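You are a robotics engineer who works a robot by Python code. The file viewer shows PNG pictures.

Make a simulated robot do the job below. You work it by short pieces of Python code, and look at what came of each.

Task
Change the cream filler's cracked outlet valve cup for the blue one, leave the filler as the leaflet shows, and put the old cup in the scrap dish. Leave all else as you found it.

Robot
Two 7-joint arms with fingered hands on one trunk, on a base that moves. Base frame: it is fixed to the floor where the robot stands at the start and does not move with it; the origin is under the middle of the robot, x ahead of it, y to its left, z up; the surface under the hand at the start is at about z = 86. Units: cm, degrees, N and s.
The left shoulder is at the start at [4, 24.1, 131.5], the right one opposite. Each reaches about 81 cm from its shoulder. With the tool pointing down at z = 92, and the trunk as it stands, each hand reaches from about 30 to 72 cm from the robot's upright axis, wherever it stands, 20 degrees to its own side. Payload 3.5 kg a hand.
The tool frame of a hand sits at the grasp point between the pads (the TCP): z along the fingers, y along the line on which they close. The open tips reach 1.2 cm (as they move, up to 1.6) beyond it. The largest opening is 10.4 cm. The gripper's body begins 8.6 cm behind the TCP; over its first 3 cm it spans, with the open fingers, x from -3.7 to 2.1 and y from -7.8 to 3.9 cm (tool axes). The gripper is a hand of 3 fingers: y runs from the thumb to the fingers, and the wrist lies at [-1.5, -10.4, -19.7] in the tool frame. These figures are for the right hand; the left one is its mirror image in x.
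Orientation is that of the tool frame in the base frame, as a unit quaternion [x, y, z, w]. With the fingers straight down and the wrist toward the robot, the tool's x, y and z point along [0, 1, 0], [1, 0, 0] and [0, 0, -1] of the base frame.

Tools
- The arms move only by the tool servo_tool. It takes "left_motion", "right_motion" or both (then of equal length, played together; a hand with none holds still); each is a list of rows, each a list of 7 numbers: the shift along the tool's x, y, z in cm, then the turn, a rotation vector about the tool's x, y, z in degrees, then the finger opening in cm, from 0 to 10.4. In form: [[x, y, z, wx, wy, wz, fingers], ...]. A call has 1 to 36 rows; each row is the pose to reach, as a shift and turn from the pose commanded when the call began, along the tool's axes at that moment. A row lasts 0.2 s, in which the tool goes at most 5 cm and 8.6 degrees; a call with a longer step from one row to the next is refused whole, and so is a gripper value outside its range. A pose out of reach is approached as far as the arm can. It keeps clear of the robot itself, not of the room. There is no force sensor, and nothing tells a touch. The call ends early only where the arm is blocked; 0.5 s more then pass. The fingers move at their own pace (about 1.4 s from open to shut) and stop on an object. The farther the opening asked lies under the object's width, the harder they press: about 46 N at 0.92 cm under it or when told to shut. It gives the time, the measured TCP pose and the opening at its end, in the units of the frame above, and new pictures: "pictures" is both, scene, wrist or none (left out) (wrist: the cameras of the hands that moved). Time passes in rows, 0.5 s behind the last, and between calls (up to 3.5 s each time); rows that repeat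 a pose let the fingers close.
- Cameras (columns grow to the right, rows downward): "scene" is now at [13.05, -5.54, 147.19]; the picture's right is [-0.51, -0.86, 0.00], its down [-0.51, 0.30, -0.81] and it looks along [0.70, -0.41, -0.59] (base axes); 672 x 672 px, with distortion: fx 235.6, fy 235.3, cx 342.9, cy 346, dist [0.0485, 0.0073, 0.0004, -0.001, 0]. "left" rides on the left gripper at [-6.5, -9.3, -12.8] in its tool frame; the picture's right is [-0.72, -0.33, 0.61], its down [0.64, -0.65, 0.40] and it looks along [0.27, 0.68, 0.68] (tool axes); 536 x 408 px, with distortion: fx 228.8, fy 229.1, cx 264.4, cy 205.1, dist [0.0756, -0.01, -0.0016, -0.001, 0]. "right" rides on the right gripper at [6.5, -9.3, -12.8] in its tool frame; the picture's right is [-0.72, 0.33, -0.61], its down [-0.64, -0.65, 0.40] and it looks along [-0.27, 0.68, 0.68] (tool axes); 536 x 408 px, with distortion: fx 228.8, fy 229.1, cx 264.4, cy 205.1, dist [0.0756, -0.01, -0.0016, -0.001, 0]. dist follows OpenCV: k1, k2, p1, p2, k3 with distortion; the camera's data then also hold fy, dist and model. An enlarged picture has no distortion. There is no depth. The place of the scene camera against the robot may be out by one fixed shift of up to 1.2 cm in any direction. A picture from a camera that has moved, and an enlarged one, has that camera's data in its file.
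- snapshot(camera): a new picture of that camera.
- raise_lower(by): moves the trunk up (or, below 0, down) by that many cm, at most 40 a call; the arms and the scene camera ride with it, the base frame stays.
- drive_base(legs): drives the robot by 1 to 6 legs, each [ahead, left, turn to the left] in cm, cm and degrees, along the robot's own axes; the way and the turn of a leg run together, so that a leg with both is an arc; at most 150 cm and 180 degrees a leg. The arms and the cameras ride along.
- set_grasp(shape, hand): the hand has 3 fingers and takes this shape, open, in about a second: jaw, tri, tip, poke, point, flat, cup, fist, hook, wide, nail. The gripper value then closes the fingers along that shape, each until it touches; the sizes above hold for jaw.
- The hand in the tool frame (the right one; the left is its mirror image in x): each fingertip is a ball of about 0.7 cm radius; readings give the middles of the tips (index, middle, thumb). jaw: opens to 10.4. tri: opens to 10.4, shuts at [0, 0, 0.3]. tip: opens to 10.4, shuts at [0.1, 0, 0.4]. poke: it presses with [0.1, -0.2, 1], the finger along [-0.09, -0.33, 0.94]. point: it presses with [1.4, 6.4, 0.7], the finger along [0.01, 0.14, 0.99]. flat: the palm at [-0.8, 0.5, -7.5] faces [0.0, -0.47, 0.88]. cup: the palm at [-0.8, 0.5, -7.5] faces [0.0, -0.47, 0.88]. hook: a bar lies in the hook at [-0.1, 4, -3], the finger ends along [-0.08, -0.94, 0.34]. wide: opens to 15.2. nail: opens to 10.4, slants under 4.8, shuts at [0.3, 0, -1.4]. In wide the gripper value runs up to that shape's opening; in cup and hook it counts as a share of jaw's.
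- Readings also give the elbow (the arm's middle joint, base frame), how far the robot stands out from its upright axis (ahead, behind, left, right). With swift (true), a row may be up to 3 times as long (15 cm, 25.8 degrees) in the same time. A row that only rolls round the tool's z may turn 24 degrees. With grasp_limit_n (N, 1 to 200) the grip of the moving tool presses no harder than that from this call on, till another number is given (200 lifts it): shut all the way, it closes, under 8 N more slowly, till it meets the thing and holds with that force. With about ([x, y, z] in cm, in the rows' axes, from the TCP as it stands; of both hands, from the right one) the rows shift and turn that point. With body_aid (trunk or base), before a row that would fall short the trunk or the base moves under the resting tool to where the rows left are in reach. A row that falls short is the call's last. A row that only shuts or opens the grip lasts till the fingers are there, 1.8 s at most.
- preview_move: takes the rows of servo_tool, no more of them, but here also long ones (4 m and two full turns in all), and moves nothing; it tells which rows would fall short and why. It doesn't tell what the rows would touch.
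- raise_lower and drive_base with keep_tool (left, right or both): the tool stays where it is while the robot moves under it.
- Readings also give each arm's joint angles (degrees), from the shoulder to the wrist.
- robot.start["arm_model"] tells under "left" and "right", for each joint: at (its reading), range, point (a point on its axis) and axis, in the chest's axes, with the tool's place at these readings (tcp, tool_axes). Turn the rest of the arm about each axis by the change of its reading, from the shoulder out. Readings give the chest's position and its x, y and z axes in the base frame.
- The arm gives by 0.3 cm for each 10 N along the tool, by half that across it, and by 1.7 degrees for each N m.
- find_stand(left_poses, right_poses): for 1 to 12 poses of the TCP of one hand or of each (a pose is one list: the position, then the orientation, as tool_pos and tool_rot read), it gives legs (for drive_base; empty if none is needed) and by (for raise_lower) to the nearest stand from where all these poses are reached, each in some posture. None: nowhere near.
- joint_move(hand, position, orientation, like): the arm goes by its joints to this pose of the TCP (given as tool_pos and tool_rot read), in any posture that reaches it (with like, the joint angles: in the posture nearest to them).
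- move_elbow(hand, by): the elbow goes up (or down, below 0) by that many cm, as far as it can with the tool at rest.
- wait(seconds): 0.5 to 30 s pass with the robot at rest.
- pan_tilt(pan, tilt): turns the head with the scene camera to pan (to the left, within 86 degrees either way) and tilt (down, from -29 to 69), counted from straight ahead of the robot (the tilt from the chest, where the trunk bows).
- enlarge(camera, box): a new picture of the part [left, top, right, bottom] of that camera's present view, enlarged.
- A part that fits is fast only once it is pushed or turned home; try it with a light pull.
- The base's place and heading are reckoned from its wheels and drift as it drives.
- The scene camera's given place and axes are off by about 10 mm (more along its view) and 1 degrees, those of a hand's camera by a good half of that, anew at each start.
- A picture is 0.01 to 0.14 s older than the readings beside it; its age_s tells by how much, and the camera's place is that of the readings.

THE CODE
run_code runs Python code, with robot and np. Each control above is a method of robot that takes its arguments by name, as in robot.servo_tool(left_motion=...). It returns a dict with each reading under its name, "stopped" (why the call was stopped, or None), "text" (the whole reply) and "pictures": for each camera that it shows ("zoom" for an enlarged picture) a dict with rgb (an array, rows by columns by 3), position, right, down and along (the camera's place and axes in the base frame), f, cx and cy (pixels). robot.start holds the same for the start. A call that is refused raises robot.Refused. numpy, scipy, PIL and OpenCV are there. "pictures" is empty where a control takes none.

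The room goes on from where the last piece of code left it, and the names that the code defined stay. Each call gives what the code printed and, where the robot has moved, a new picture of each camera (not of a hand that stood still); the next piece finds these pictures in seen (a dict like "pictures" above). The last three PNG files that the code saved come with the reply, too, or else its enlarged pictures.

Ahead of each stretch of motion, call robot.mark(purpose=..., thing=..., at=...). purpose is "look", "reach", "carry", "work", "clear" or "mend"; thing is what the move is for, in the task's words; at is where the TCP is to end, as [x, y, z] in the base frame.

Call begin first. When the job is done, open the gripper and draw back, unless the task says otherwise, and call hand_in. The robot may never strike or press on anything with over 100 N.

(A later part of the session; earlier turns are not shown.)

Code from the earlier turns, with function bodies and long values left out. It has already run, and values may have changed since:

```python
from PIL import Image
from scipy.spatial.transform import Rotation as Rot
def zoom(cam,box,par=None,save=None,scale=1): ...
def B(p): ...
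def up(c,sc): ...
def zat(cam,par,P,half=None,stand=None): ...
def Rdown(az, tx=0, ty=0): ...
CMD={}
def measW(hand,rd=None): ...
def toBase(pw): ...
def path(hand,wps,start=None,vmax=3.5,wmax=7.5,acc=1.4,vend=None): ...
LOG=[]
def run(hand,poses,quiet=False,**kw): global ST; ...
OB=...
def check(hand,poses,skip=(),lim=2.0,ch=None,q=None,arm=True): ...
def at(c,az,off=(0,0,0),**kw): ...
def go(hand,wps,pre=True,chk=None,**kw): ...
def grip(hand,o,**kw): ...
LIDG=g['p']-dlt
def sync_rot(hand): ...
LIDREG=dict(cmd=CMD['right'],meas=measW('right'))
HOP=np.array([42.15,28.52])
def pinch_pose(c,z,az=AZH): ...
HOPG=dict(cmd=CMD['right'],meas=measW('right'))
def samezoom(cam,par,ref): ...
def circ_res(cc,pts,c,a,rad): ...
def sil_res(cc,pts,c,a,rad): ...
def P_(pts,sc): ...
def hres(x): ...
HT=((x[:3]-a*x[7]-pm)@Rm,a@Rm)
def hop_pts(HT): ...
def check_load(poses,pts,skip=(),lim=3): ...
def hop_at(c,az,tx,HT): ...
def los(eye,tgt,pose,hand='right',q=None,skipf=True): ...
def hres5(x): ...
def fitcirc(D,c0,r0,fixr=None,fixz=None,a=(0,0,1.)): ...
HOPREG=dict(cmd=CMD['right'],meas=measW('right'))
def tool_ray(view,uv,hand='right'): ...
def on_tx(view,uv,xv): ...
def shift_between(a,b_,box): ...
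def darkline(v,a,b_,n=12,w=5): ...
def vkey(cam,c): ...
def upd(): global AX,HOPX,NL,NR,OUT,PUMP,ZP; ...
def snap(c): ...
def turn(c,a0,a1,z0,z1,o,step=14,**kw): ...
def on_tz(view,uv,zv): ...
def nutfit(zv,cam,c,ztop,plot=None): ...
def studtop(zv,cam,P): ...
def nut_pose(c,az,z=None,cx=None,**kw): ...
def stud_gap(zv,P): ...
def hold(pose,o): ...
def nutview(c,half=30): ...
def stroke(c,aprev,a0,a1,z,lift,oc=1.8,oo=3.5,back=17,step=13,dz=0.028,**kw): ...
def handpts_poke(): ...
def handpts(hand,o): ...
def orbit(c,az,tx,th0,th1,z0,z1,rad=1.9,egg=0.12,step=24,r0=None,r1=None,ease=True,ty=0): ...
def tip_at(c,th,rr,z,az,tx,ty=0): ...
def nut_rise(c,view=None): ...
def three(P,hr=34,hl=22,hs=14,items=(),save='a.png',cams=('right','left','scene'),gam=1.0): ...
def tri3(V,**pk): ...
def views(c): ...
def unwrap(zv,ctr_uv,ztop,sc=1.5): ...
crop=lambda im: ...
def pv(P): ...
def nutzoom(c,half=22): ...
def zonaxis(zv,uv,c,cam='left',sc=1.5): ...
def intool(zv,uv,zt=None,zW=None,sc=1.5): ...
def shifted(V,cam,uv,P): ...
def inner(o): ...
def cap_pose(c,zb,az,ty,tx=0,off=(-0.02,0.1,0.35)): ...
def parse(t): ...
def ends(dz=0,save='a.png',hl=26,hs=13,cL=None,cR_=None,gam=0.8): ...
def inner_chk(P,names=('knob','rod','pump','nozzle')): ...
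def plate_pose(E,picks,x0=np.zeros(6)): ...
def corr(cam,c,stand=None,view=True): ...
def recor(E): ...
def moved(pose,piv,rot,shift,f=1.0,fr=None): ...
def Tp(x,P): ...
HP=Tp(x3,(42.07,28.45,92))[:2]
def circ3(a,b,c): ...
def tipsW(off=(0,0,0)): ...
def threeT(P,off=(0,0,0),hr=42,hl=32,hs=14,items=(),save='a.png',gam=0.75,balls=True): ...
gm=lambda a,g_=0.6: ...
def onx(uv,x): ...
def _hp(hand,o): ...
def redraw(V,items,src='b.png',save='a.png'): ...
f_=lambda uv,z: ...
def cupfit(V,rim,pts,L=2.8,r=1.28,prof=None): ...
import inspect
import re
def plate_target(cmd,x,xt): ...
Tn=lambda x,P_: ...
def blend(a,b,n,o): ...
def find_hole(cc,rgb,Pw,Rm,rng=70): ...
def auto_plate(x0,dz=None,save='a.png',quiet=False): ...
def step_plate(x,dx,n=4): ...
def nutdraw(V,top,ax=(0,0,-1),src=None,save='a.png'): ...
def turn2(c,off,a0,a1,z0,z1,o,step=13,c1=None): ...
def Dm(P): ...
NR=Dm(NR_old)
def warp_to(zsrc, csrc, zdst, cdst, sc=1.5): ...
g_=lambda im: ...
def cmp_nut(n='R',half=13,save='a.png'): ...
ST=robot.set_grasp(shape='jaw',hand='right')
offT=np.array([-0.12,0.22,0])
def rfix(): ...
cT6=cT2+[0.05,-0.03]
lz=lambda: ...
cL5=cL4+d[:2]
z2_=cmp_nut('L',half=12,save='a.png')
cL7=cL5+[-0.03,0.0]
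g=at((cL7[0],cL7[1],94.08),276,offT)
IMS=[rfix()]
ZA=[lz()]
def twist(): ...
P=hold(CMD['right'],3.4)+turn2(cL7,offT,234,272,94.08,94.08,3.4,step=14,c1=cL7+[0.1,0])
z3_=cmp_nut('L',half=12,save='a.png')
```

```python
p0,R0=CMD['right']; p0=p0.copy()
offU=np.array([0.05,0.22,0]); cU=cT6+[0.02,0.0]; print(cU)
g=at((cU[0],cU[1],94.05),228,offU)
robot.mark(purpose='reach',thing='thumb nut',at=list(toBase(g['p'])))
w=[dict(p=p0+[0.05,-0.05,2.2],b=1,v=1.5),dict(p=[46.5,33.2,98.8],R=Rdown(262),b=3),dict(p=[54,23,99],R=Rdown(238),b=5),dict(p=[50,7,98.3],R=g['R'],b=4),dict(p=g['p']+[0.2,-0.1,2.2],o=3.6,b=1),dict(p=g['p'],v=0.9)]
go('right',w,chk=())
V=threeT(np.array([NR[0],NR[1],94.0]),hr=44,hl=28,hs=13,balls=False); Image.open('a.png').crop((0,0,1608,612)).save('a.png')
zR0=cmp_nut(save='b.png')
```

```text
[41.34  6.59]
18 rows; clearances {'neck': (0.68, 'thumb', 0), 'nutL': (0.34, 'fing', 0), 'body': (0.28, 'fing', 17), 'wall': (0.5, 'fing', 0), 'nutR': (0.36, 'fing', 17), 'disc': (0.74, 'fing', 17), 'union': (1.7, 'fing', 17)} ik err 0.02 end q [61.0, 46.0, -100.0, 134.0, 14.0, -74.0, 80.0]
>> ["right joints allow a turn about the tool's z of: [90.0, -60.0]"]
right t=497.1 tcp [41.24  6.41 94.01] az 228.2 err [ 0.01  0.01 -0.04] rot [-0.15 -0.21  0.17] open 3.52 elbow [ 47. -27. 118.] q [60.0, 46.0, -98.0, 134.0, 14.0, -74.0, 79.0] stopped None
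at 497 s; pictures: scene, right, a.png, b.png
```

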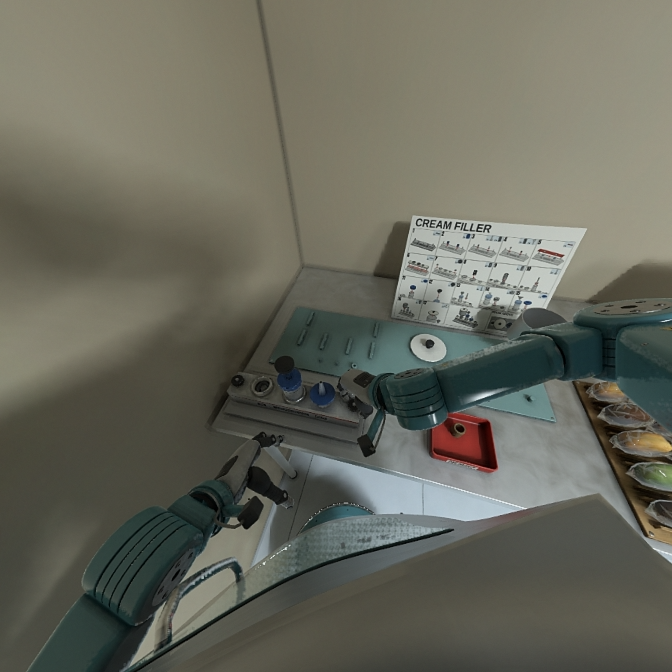

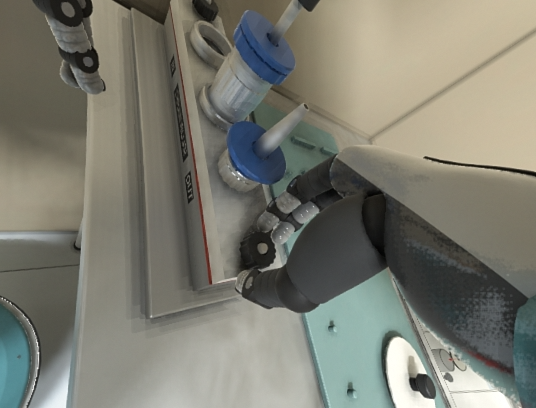

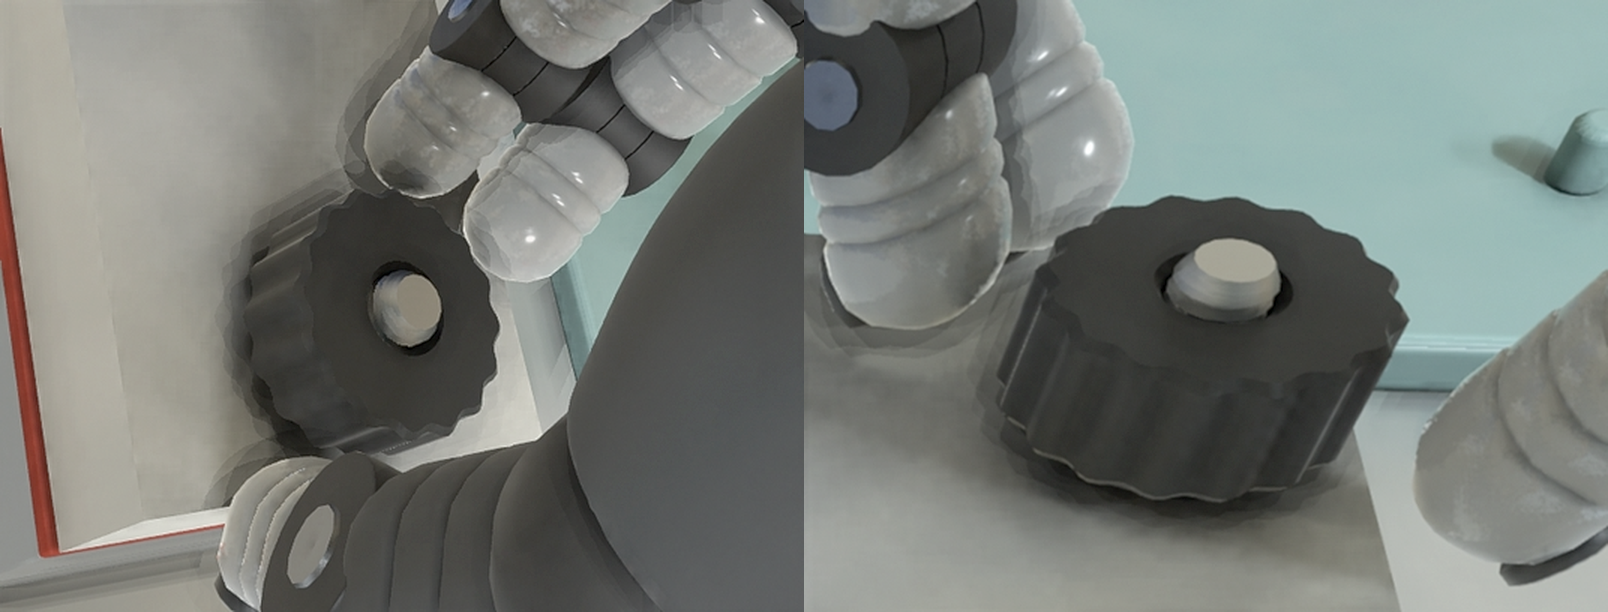

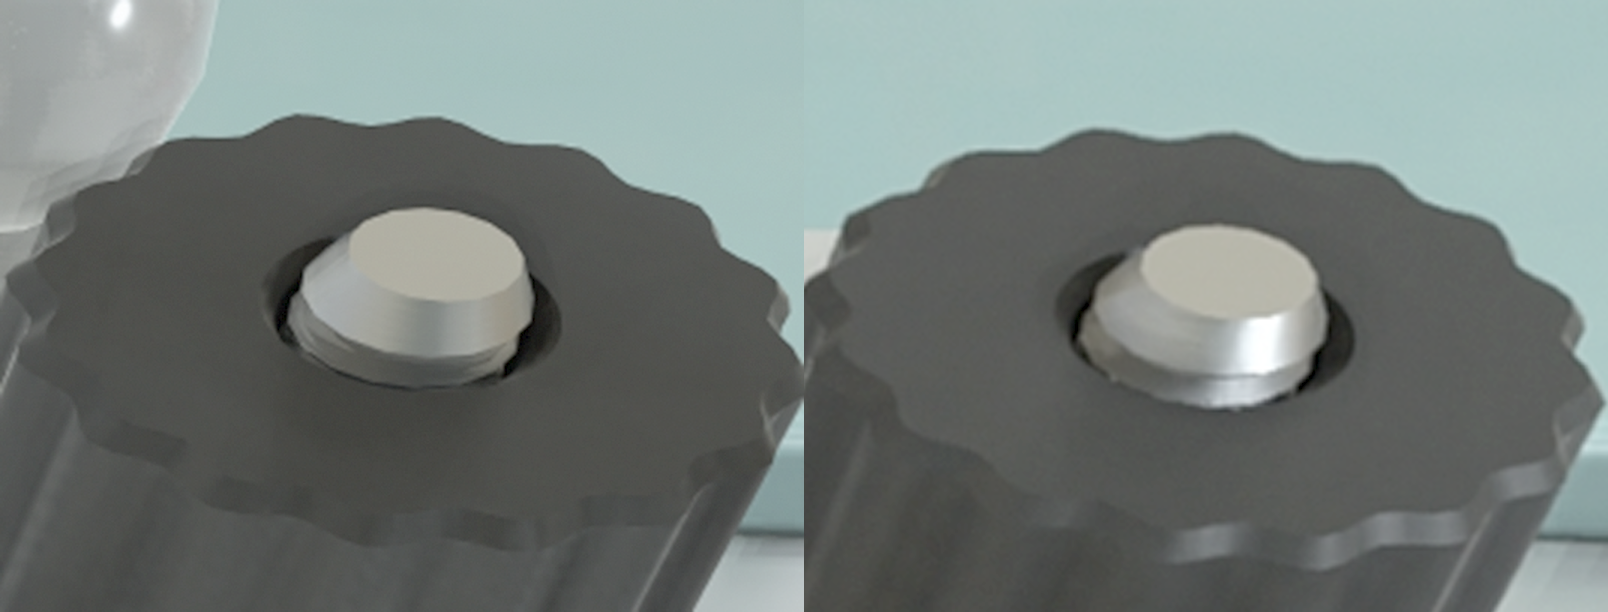

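```python
t_=intool(V['right'][2],(407,308),zW=94.07); print(t_)
robot.mark(purpose='work',thing='thumb nut',at=list(toBase(g['p'])))
lz=lambda:g_(up(zat('left',snap('left'),B((NR[0],NR[1],94.1)),half=16),1.0))
run('right',hold(CMD['right'],1.8)*2); print(ST['right_fingertips'])
IMS=[rfix()]; ZA=[lz()]
for a0,a1 in ((228,211),(211,196)):
    run('right',turn2(cU,offU,a0,a1,94.05,94.05,1.8,step=5)); ft=np.array(ST['right_fingertips']); print(ft.tolist(),twist())
    IMS.append(rfix()); ZA.append(lz())
    if abs(ft[2,0])>0.35 or ft[0,0]>0.98 or twist()>1.0: break
Image.fromarray(np.vstack([np.hstack(IMS[-3:]),np.hstack(ZA[-3:])])).save('a.png')
```

```text
[-0.01  0.16 -0.06]
>> ["right joints allow a turn about the tool's z of: [90.0, -60.0]"]
right t=499.4 tcp [41.26  6.43 94.04] az 228.2 err [ 0.03  0.03 -0.01] rot [-0.05 -0.34  0.17] open 1.99 elbow [ 47. -28. 118.] q [59.0, 46.0, -98.0, 134.0, 14.0, -75.0, 79.0] stopped None
[[0.58, 1.96, 0.38], [-1.07, 1.61, 0.39], [-0.03, -1.75, 0.35]]
>> ["right joints allow a turn about the tool's z of: [30.0, -80.0]"]
right t=500.6 tcp [41.22  6.43 94.02] az 211.1 err [ 0.05 -0.   -0.03] rot [ 0.04 -0.25  0.15] open 1.97 elbow [ 46. -25. 116.] q [56.0, 40.0, -95.0, 134.0, 12.0, -91.0, 92.0] stopped None
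[[0.65, 1.75, 0.43], [-1.07, 1.61, 0.39], [-0.41, -1.83, 0.22]] 0.14728429333081403
at 501 s; pictures: scene, right, a.png
```

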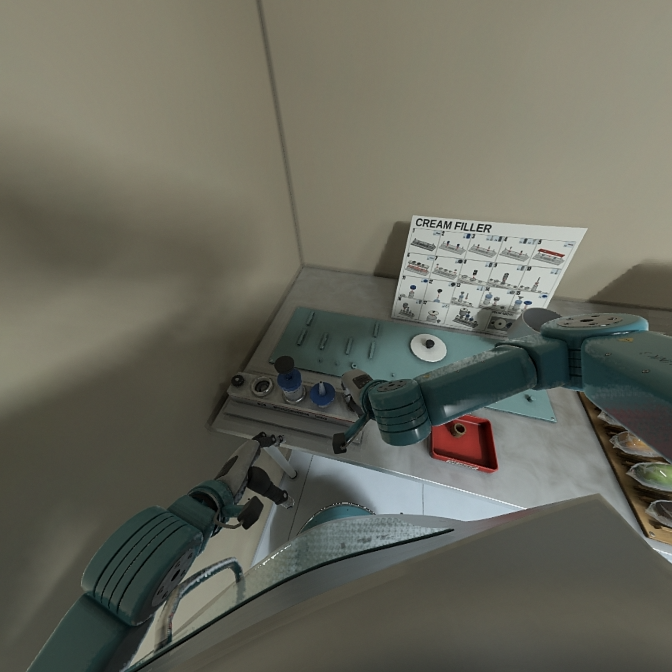

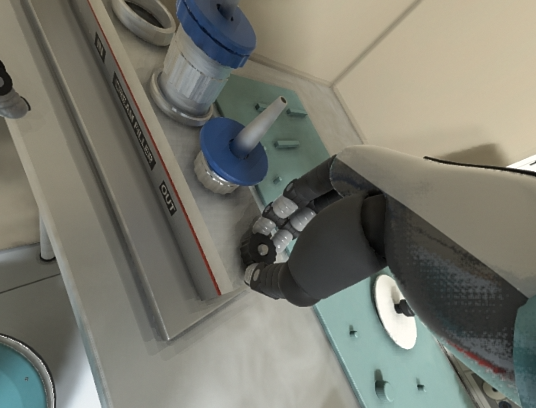

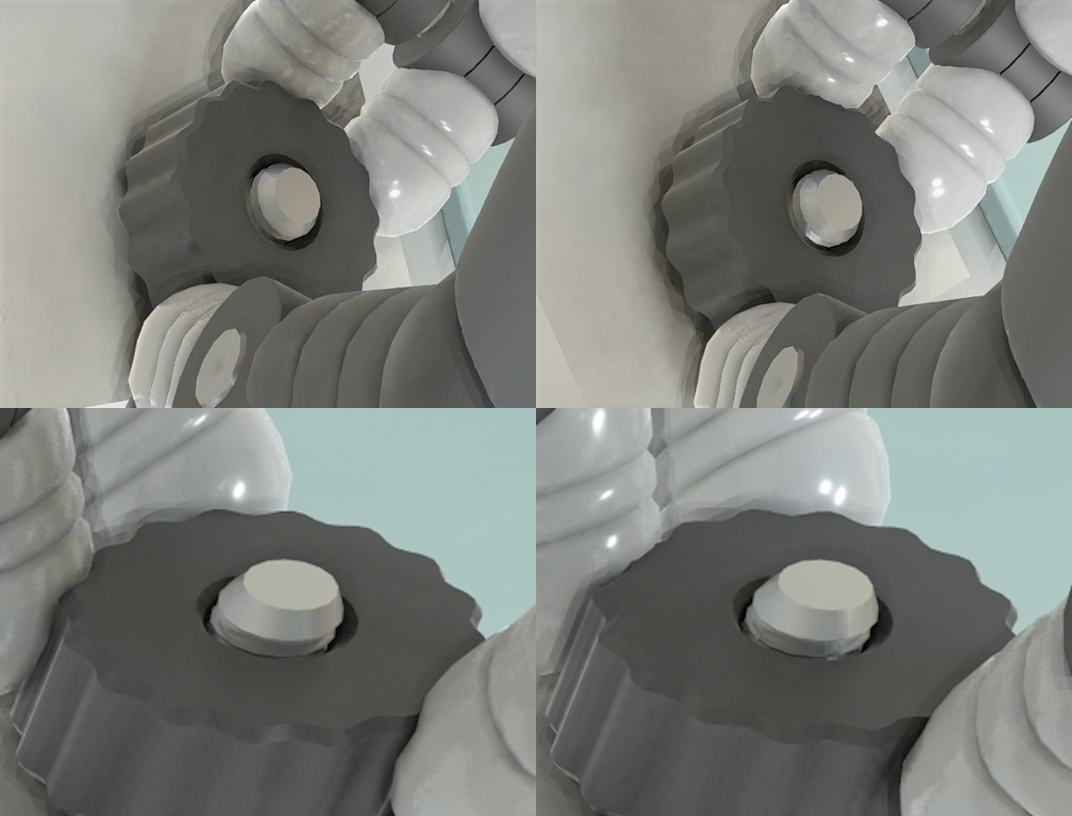

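```python
p0,R0=CMD['right']; offV=np.array([-0.15,0.22,0])
P=[]
for s_ in (0.3,0.65,1.0):
    g=at((cU[0],cU[1],94.05),211-10*s_,offU+(offV-offU)*s_); P.append((g['p'],g['R'],1.8))
run('right',P); ft=np.array(ST['right_fingertips']); print(ft.tolist(),twist())
IMS.append(rfix()); ZA.append(lz())
Image.fromarray(np.vstack([np.hstack(IMS[-3:]),np.hstack(ZA[-3:])])).save('a.png')
```

```text
>> ["right joints allow a turn about the tool's z of: [20.0, -90.0]"]
right t=501.7 tcp [40.81  6.63 94.02] az 201.5 err [-0.27 -0.02 -0.03] rot [-0.13 -0.32  0.5 ] open 1.99 elbow [ 46. -23. 114.] q [53.0, 35.0, -93.0, 132.0, 11.0, -100.0, 99.0] stopped None
[[0.64, 1.73, 0.39], [-1.11, 1.67, 0.55], [-0.06, -1.82, 0.15]] 0.5000558096903451
at 502 s; pictures: scene, right, a.png
```

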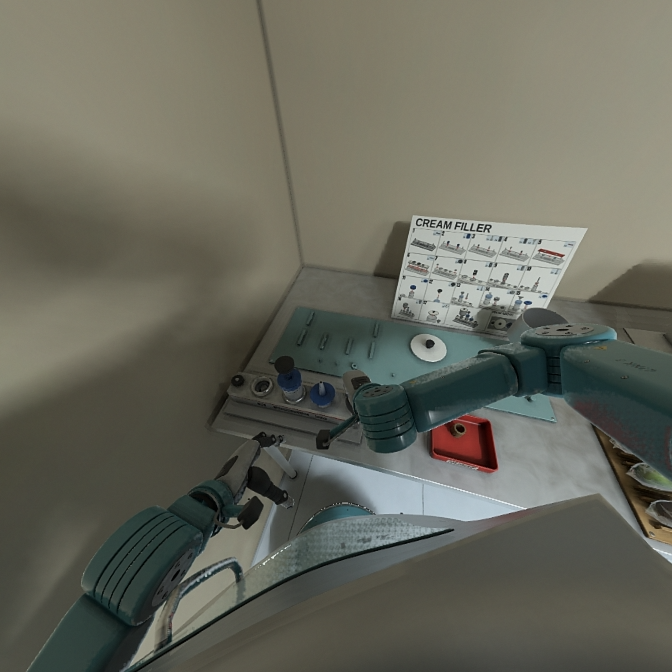

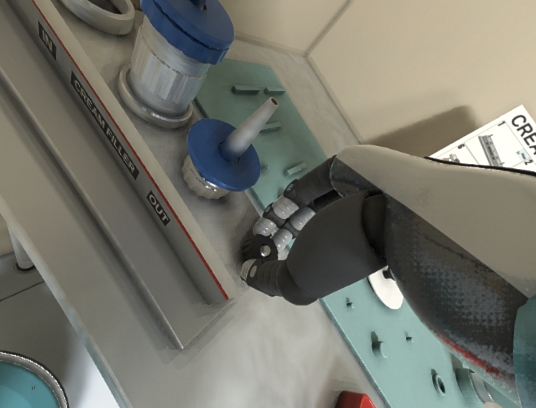

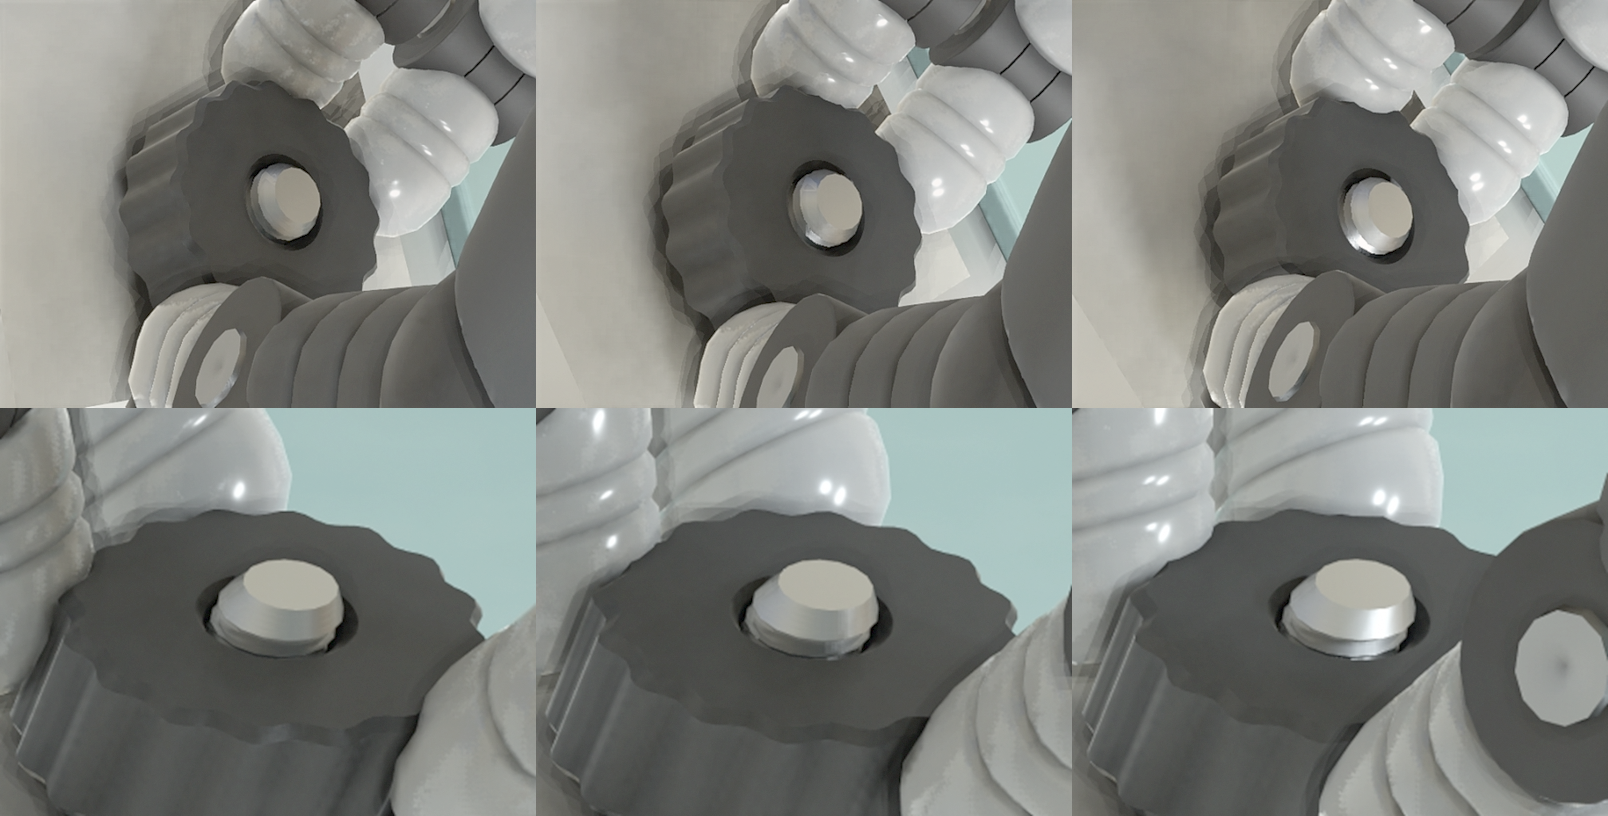

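```python
run('right',turn2(cU,np.array([-0.1,0.22,0]),201,190,94.05,94.05,1.8,step=4)); ft=np.array(ST['right_fingertips']); print(ft.tolist(),twist())
IMS.append(rfix()); ZA.append(lz())
Image.fromarray(np.vstack([np.hstack(IMS[-3:]),np.hstack(ZA[-3:])])).save('a.png')
```

```text
>> ["right joints allow a turn about the tool's z of: [10.0, -100.0]"]
right t=502.8 tcp [41.    6.73 94.08] az 190.4 err [-0.11  0.07  0.03] rot [-0.01 -0.26  0.37] open 1.98 elbow [ 45. -21. 113.] q [51.0, 31.0, -90.0, 129.0, 12.0, -109.0, 106.0] stopped None
[[0.6, 1.58, 0.41], [-1.04, 1.84, 0.47], [0.3, -1.65, 0.29]] 0.37052588211194687
at 503 s; pictures: scene, right, a.png
```

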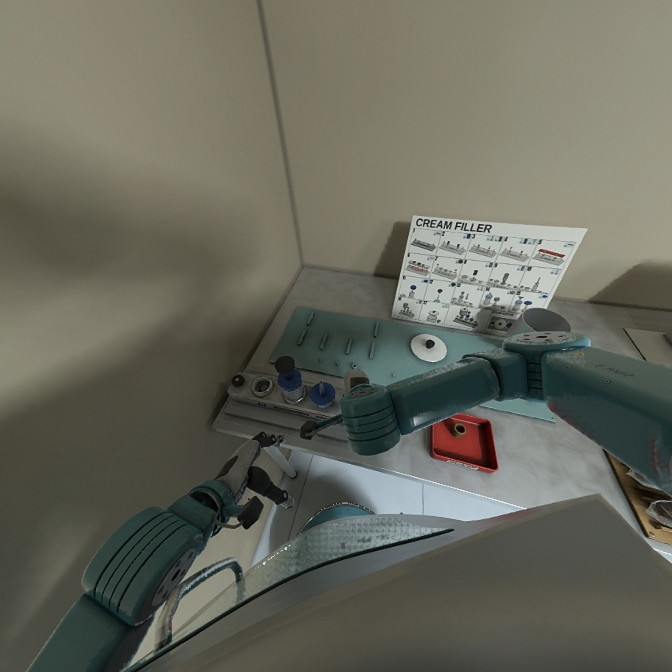

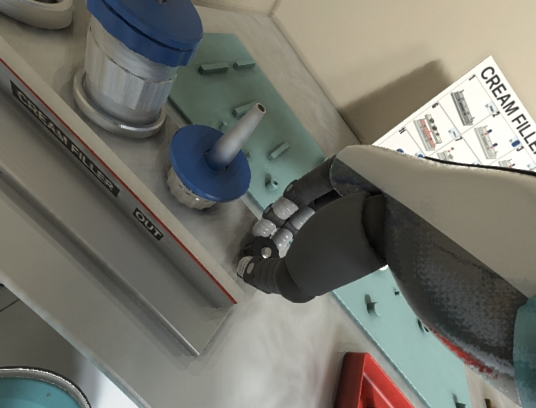

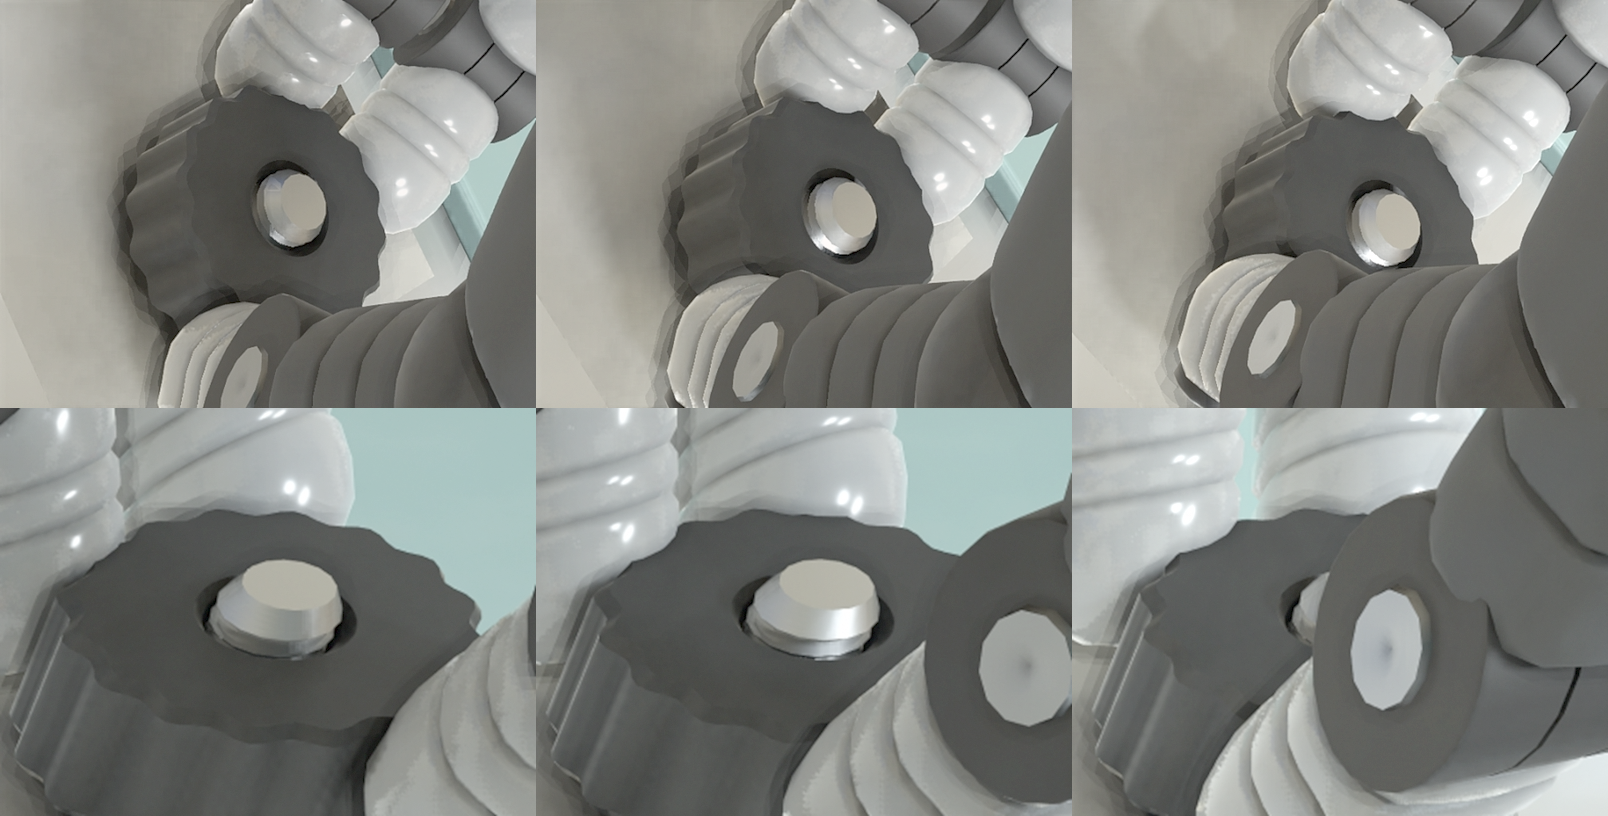

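```python
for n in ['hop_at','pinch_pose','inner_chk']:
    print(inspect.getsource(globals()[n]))
print(HT,HOPREG,HOP,LIDREG,LIDG)
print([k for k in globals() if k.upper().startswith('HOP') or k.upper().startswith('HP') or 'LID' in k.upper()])
V=three(np.array([41.8,28.7,93.9]),hl=30,hs=16,cams=('left','scene'),gam=0.7)
```

```text
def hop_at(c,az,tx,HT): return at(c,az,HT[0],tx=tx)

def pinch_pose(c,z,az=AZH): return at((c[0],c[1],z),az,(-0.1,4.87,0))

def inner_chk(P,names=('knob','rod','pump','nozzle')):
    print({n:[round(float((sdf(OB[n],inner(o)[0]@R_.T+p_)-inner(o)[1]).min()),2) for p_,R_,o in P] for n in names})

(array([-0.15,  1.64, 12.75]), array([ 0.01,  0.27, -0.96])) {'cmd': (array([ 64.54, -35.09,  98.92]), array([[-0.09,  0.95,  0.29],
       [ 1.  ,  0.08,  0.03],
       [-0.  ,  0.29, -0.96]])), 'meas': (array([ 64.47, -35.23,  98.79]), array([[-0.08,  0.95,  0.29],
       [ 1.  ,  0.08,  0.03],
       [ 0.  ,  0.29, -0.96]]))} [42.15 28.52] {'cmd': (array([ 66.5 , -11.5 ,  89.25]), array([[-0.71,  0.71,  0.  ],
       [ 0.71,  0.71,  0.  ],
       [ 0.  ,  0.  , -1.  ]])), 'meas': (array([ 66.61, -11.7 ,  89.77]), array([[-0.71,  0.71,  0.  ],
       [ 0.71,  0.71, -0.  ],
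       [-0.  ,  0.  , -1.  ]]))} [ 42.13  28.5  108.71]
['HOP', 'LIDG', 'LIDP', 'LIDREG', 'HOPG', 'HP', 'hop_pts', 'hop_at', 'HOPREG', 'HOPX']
at 503 s; pictures: a.png
```

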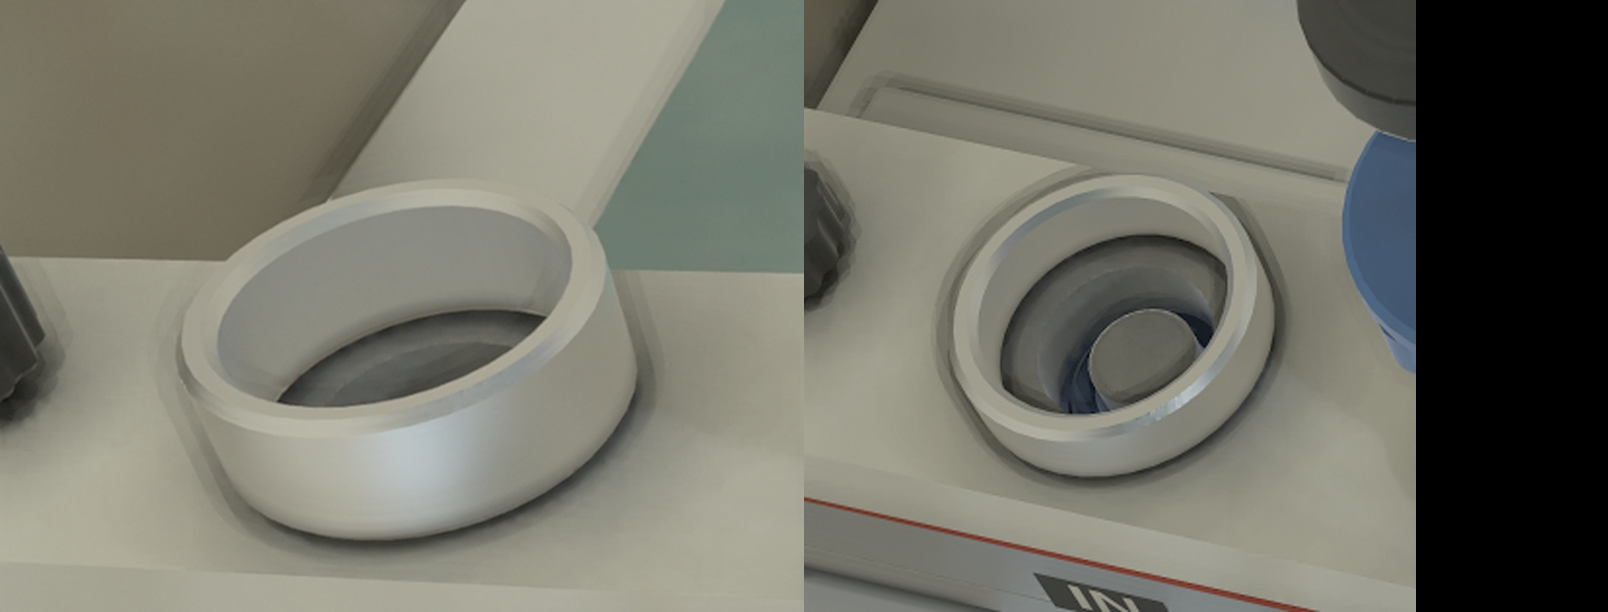

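```python
SOCK=tri3(V,left=(394.5,306.5),scene=(1105.5,305)); print(Dm([42.11,28.48]))
print(HOPG, HOPX, HP.shape if hasattr(HP,'shape') else HP)
p0,R0=CMD['right']; p0=p0.copy()
gp,gR=HOPREG['cmd']; gp=gp.copy()
print(Rot.from_matrix(Rdown(185,tx=-17).T@gR).as_rotvec(degrees=True))
OBh=OB['hopper']; print(OBh)
w=[dict(p=p0+[0,-0.1,2.2],o=3.4,b=1.2,v=1.5),dict(p=[52,-14,102.5],R=Rdown(187,tx=-6),b=6),dict(p=gp+[-1.2,-0.1,5.2],R=gR,o=3.2,b=2.5),dict(p=gp+[-0.6,-0.05,2.6],v=1.5,o=3.0)]
P=hold((p0,R0),3.4); P+=path('right',w,start=P[-1],vmax=4.2); check('right',P); pv(P)
```

```text
tri [41.64 28.66 94.  ] [0.0, 0.0]
[41.73 28.73]
{'cmd': (array([ 38.64,  25.15, 104.6 ]), array([[-0.71,  0.71,  0.  ],
       [ 0.71,  0.71,  0.  ],
       [ 0.  ,  0.  , -1.  ]])), 'meas': (array([ 38.6 ,  25.16, 104.61]), array([[-0.71,  0.71,  0.  ],
       [ 0.71,  0.71,  0.  ],
       [ 0.  ,  0.  , -1.  ]])), 'view': {'position': array([ 49.77,  -2.  , 117.57]), 'right': array([ 0.56, -0.56,  0.61]), 'down': array([-0.39, -0.83, -0.41]), 'along': array([ 0.74, -0.01, -0.68]), 'f': 228.8, 'cx': 264.4, 'cy': 205.1, 'fy': 229.1, 'dist': array([ 0.08, -0.01, -0.  , -0.  ,  0.  ]), 'model': 'radial', 'age_s': 0.026, 'rgb': array([[[115, 108,  89],
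        [115, 109,  90],
        [115, 107,  89],
        ...,
        [199, 186, 158],
        [201, 187, 159],
        [199, 187, 157]],

       [[115, 108,  89],
        [116, 109,  91],
        [115, 108,  89],
        ...,
        [200, 187, 159],
        [201, 187, 159],
        [201, 187, 159]],

       [[115, 107,  88],
        [116, 108,  90],
        [115, 107,  89],
        ...,
        [202, 188, 161],
        [201, 188, 160],
        [202, 188, 161]],

       ...,

       [[111, 107,  93],
        [110, 107,  94],
        [110, 107,  95],
        ...,
        [ 67,  89,  90],
        [ 64,  86,  87],
        [ 68,  90,  90]],

       [[110, 106,  93],
        [109, 106,  93],
        [106, 103,  92],
        ...,
        [ 61,  83,  84],
        [ 62,  83,  85],
        [ 61,  83,  83]],

       [[107, 103,  92],
        [105, 101,  90],
        [101,  98,  87],
        ...,
        [ 61,  84,  85],
        [ 62,  84,  85],
        [ 61,  83,  83]]], shape=(408, 536, 3), dtype=uint8)}, 'zoom': {'position': array([ 49.77,  -2.  , 117.57]), 'right': array([ 0.56, -0.56,  0.61]), 'down': array([-0.39, -0.83, -0.41]), 'along': array([ 0.74, -0.01, -0.68]), 'f': 452.6, 'cx': 260.8, 'cy': 160.3, 'age_s': 0.026, 'rgb': array([[[ 96,  88,  69],
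        [ 98,  92,  73],
        [ 99,  93,  75],
        ...,
        [178, 166, 140],
        [179, 167, 140],
        [177, 166, 139]],

       [[ 97,  90,  72],
        [ 99,  92,  74],
        [ 99,  92,  75],
        ...,
        [179, 168, 141],
        [179, 168, 141],
        [177, 166, 139]],

       [[ 97,  91,  72],
        [ 97,  90,  72],
        [100,  93,  75],
        ...,
        [179, 168, 141],
        [179, 167, 141],
        [179, 167, 141]],

       ...,

       [[137, 135, 126],
        [137, 135, 125],
        [136, 135, 125],
        ...,
        [110, 104,  85],
        [110, 105,  86],
        [109, 104,  85]],

       [[137, 136, 126],
        [136, 135, 125],
        [137, 136, 126],
        ...,
        [111, 105,  86],
        [112, 106,  87],
        [112, 106,  87]],

       [[138, 137, 126],
        [138, 136, 126],
        [137, 136, 125],
        ...,
        [112, 106,  86],
        [110, 105,  86],
        [111, 105,  86]]], shape=(408, 536, 3), dtype=uint8)}} [42.08 28.5 ] (2,)
[-0. -0.  0.]
('c', np.float64(69.52), np.float64(-34.9), 5.05, 92, 100.9)
18 rows; clearances {'nutR': (0.28, 'fing', 1), 'body': (0.28, 'fing', 0), 'hopper': (0.23, 'fing', 17)} ik err 2.73 end q [64.0, 110.0, -100.0, 115.0, -3.0, -24.0, 104.0]
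right hand would fall short: row 7, 8, 9, 10, 11, 12, 13, 14, 15, 16, 17, 18 (row 7: joint 4 at its end (1 is at the shoulder); short by 4.1 cm and 1.0 degrees; another posture of the arm reaches the last pose; with body_aid the robot looks for a place from which the rows are in reach)
right fingertips at the last pose, as now bent (base frame): [[60.5, -70.0, 101.7], [60.1, -71.7, 101.7], [57.4, -69.2, 100.8]]
at 503 s; pictures: scene
```

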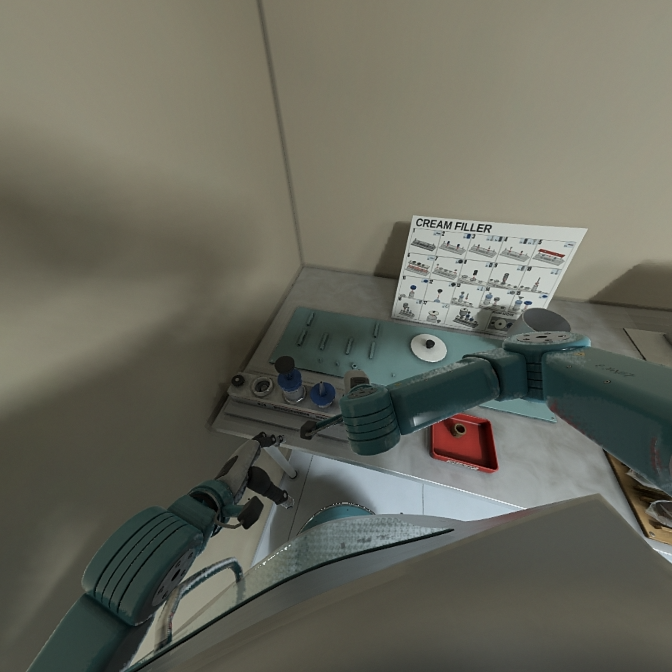

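```python
for t in LOG:
    m=float(re.search(r'time_s[^\d]*([\d.]+)',t).group(1))
    if m<75: print(m,re.search(r'right_tool_pos[^\n]*',t).group(0),re.search(r'right_joint[^\n]*',t).group(0)[19:],re.search(r'right_opening[^\n]*',t).group(0)[14:],re.search(r'right_fingertips[^\n]*',t).group(0)[17:])
w=[dict(p=p0+[0.3,-0.1,2.2],o=3.4,b=1.2,v=1.5),dict(p=[57,1,99],R=Rdown(195,tx=-6),b=6),dict(p=[63,-20,103.5],R=Rdown(188,tx=-14),b=5),dict(p=gp+[-1.2,-0.1,5.2],R=gR,o=3.2,b=2.5),dict(p=gp+[-0.6,-0.05,2.8],v=1.5,o=3.0)]
P=hold((p0,R0),3.4); P+=path('right',w,start=P[-1],vmax=4.2); check('right',P); pv(P)
```

```text
5.3 right_tool_pos: [44.93, -59.6, 112.36]  [36.6, 48.9, -14.5, 120.6, 45.9, -96.8, 31.9]  10.36  [[0.57, 5.77, 0.28], [-1.1, 5.95, 0.42], [0.09, -5.87, 0.17]]
9.6 right_tool_pos: [68.11, -32.88, 113.79]  [48.7, 41.0, -30.2, 126.1, 43.2, -104.4, 42.7]  9.38  [[0.61, 4.96, 0.46], [-1.09, 5.05, 0.46], [-0.01, -4.53, 0.49]]
12.5 right_tool_pos: [65.35, -2.77, 112.3]  [77.1, 3.7, -72.5, 100.0, 40.8, -95.3, 67.3]  4.4  [[0.55, 2.86, 0.39], [-1.11, 2.91, 0.37], [-0.01, -2.98, 0.23]]
13.9 right_tool_pos: [64.98, -3.21, 108.89]  [73.5, 5.1, -75.1, 100.6, 37.3, -92.5, 68.0]  4.2  [[0.55, 2.86, 0.39], [-1.1, 2.75, 0.44], [-0.05, -2.91, 0.26]]
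15.7 right_tool_pos: [64.98, -3.19, 108.92]  [73.5, 5.1, -75.1, 100.6, 37.3, -92.5, 68.0]  1.4  [[0.64, 1.57, 0.42], [-1.22, 1.19, 0.24], [0.02, -1.67, 0.34]]
16.9 right_tool_pos: [65.22, -3.07, 111.36]  [76.2, 4.7, -73.5, 100.9, 40.2, -94.4, 67.9]  1.39  [[0.64, 1.57, 0.42], [-1.26, 1.03, 0.35], [0.02, -1.67, 0.34]]
21.3 right_tool_pos: [70.95, -49.72, 91.09]  [45.5, 68.9, -68.8, 92.3, 63.6, -30.6, 12.8]  1.33  [[0.54, 1.59, 0.36], [-1.04, 1.26, 0.45], [0.02, -1.67, 0.34]]
22.4 right_tool_pos: [70.96, -49.82, 89.77]  [44.4, 67.7, -69.1, 90.3, 63.3, -29.0, 12.1]  1.33  [[0.54, 1.59, 0.36], [-1.04, 1.26, 0.45], [0.02, -1.67, 0.34]]
23.7 right_tool_pos: [70.96, -49.79, 89.73]  [44.5, 67.6, -69.2, 90.3, 63.3, -29.0, 12.1]  3.76  [[0.6, 2.77, 0.44], [-1.11, 2.71, 0.41], [0.03, -2.82, 0.36]]
28.1 right_tool_pos: [60.7, -4.51, 109.32]  [78.0, 7.5, -80.9, 111.5, 41.2, -96.5, 78.4]  3.55  [[0.58, 2.48, 0.42], [-1.16, 2.54, 0.41], [0.02, -2.58, 0.24]]
29.6 right_tool_pos: [60.72, -4.64, 104.66]  [73.4, 8.9, -85.9, 110.3, 35.1, -91.4, 79.7]  2.56  [[0.6, 1.88, 0.38], [-1.14, 1.93, 0.4], [0.04, -2.13, 0.23]]
31.2 right_tool_pos: [60.76, -4.66, 104.61]  [73.4, 8.9, -85.9, 110.3, 35.0, -91.4, 79.7]  0.0  [[0.59, 0.28, 0.34], [-1.04, 0.37, 0.34], [0.03, -0.68, 0.18]]
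32.3 right_tool_pos: [60.8, -4.8, 105.2]  [73.9, 9.0, -85.2, 110.8, 35.7, -92.0, 79.4]  0.0  [[0.59, 0.28, 0.34], [-1.11, 0.4, 0.48], [0.03, -0.68, 0.18]]
33.6 right_tool_pos: [60.7, -4.74, 107.8]  [76.0, 8.4, -82.3, 111.4, 38.9, -94.6, 78.5]  0.0  [[0.59, 0.28, 0.34], [-1.12, 0.51, 0.46], [-0.01, -0.63, 0.15]]
40.7 right_tool_pos: [59.0, -70.38, 102.47]  [77.0, 111.9, -106.6, 114.8, 10.6, -23.3, 86.7]  0.0  [[0.59, 0.28, 0.34], [-1.12, 0.51, 0.46], [-0.01, -0.63, 0.15]]
41.9 right_tool_pos: [59.12, -70.48, 100.9]  [80.6, 110.1, -111.8, 112.5, 6.1, -23.0, 90.2]  0.0  [[0.59, 0.28, 0.34], [-1.17, 0.35, 0.42], [-0.01, -0.63, 0.15]]
43.1 right_tool_pos: [59.26, -70.34, 98.79]  [85.9, 108.3, -119.5, 110.6, -1.0, -23.3, 96.0]  0.0  [[0.59, 0.28, 0.34], [-1.17, 0.35, 0.42], [-0.01, -0.63, 0.15]]
43.5 right_tool_pos: [59.23, -70.34, 98.77]  [86.1, 108.3, -119.7, 110.6, -1.2, -23.3, 96.1]  0.0  [[0.59, 0.28, 0.34], [-1.17, 0.35, 0.42], [-0.01, -0.63, 0.15]]
45.0 right_tool_pos: [59.23, -70.32, 98.71]  [86.3, 108.2, -120.1, 110.5, -1.6, -23.3, 96.4]  2.97  [[0.61, 2.18, 0.4], [-1.1, 2.27, 0.44], [0.02, -2.27, 0.37]]
49.3 right_tool_pos: [55.61, -22.81, 96.05]  [80.4, 15.2, -110.5, 118.0, 58.3, -111.6, 165.5]  3.88  [[0.64, 2.76, 0.39], [-1.1, 2.76, 0.4], [-0.02, -2.63, 0.31]]
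50.2 right_tool_pos: [55.46, -22.91, 93.93]  [77.8, 14.6, -111.7, 114.9, 56.4, -110.4, 166.4]  3.82  [[0.64, 2.58, 0.34], [-1.08, 2.56, 0.42], [-0.02, -2.63, 0.31]]
51.7 right_tool_pos: [55.67, -22.71, 94.03]  [77.8, 14.4, -111.7, 114.7, 56.1, -110.2, 166.3]  1.39  [[0.72, 1.08, 0.32], [-1.24, 1.59, 0.37], [-0.11, -1.74, 0.18]]
54.1 right_tool_pos: [56.45, -22.85, 94.23]  [85.2, 37.9, -125.4, 133.1, 14.8, -70.4, 102.8]  0.02  [[0.7, 0.63, 0.4], [-1.01, 0.02, 0.17], [0.96, 0.49, -0.27]]
55.8 right_tool_pos: [56.79, -22.69, 96.22]  [88.4, 38.7, -123.4, 134.2, 20.5, -69.3, 99.9]  0.02  [[0.53, 0.37, 0.41], [-0.99, -1.14, -0.44], [0.95, 0.38, -0.16]]
57.0 right_tool_pos: [56.79, -22.68, 96.22]  [88.4, 38.6, -123.4, 134.2, 20.4, -69.3, 99.9]  4.01  [[0.64, 2.72, 0.43], [-1.13, 2.73, 0.38], [0.04, -2.74, 0.36]]
59.8 right_tool_pos: [55.2, -23.12, 94.17]  [75.3, 16.0, -110.1, 116.2, 53.0, -112.2, 164.2]  3.65  [[0.53, 2.5, 0.37], [-1.07, 2.51, 0.3], [-0.04, -2.49, 0.29]]
61.1 right_tool_pos: [55.22, -22.93, 93.98]  [75.3, 15.9, -110.0, 116.2, 52.9, -112.1, 164.2]  2.16  [[0.58, 1.66, 0.36], [-1.11, 1.53, 0.19], [0.01, -1.86, 0.16]]
62.4 right_tool_pos: [55.21, -23.0, 94.14]  [79.5, 17.8, -116.2, 122.6, 45.5, -106.6, 155.0]  2.08  [[0.63, 1.66, 0.38], [-1.06, 1.52, 0.32], [-0.05, -2.03, 0.37]]
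64.1 right_tool_pos: [55.39, -23.0, 94.1]  [85.6, 37.6, -126.9, 133.9, 14.6, -70.1, 103.7]  2.08  [[0.73, 1.58, 0.44], [-1.16, 1.35, 0.2], [-0.05, -2.03, 0.37]]
65.0 right_tool_pos: [55.34, -22.91, 94.15]  [85.6, 37.7, -126.8, 134.1, 14.7, -70.2, 103.6]  2.0  [[0.76, 1.57, 0.36], [-1.08, 1.48, 0.29], [-0.05, -2.03, 0.37]]
70.1 right_tool_pos: [55.3, -23.14, 94.05]  [84.3, 39.2, -125.8, 133.7, 13.9, -68.4, 100.3]  1.93  [[0.6, 1.68, 0.42], [-1.09, 1.28, 0.23], [0.07, -1.88, 0.27]]
19 rows; clearances {'nutR': (0.29, 'fing', 0), 'body': (0.28, 'fing', 0), 'hopper': (0.43, 'fing', 18)} ik err 0.01 end q [63.0, 110.0, -99.0, 115.0, -3.0, -24.0, 104.0]
every row is in reach
right fingertips at the last pose, as now bent (base frame): [[60.5, -70.0, 101.9], [60.1, -71.7, 101.9], [57.4, -69.2, 101.0]]
at 503 s; pictures: scene
```

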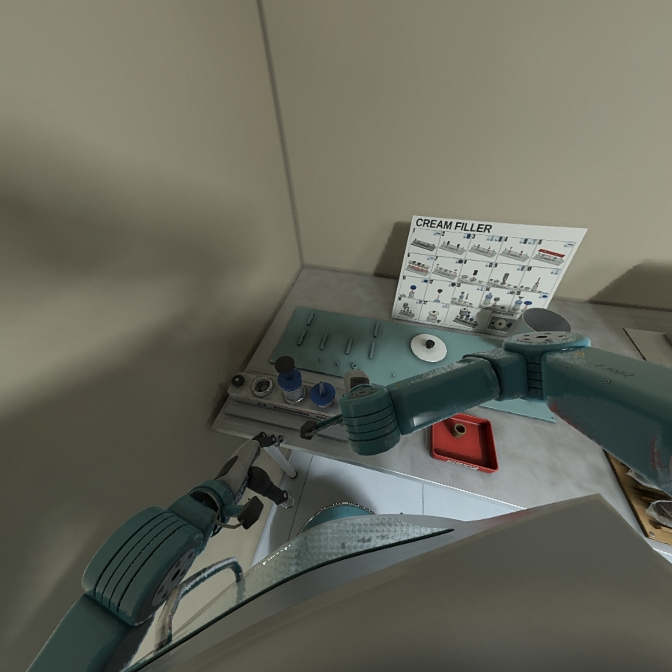

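```python
robot.mark(purpose='clear',thing='thumb nut',at=list(toBase(p0+[0.3,-0.1,2.2])))
run('right',hold((p0,R0),3.4),quiet=True)
robot.mark(purpose='reach',thing='hopper',at=list(toBase(gp)))
gp2=gp+[0,-0.02,-0.15]
w=[dict(p=p0+[0.3,-0.1,2.2],o=3.4,b=1.2,v=1.5),dict(p=[57,1,99],R=Rdown(195,tx=-6),b=6),dict(p=[63,-20,103.8],R=Rdown(188,tx=-14),b=5),dict(p=gp+[-0.7,-0.1,5.4],R=gR,o=3.2,b=2.0),dict(p=gp2,v=1.2,o=3.0)]
go('right',w,vmax=4.2,chk=())
zr=zoom('right',[130,110,420,330],snap('right')); zs=zat('scene',snap('scene'),B((69.5,-34.9,96)),half=45); z2=zat('left',snap('left'),B((NR[0],NR[1],94.1)),half=13)
Image.fromarray(np.hstack([g_(up(zr,1.5))[:612],np.array(Image.fromarray(g_(zs['rgb'])).resize((612,612)))])).save('a.png')
Image.fromarray(np.hstack([g_(up(zR0,1.5)),g_(up(z2,1.5))])).save('b.png')
```

```text
>> ["right joints allow a turn about the tool's z of: [10.0, -100.0]"]
21 rows; clearances {'nutR': (0.37, 'fing', 0), 'body': (1.06, 'fing', 0), 'hopper': (-2.52, 'fing', 20)} ik err 0.01 end q [69.0, 106.0, -107.0, 111.0, -10.0, -24.0, 110.0]
>> ["right joints allow a turn about the tool's z of: [130.0, -310.0]"]
right t=509.5 tcp [ 64.58 -35.11  99.09] az 184.9 err [ 0.04 -0.    0.32] rot [ 0.16 -0.13 -0.08] open 3.1 elbow [ 30. -48. 133.] q [68.0, 106.0, -107.0, 111.0, -11.0, -24.0, 110.0] stopped None
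at 509 s; pictures: scene, right, a.png, b.png
```

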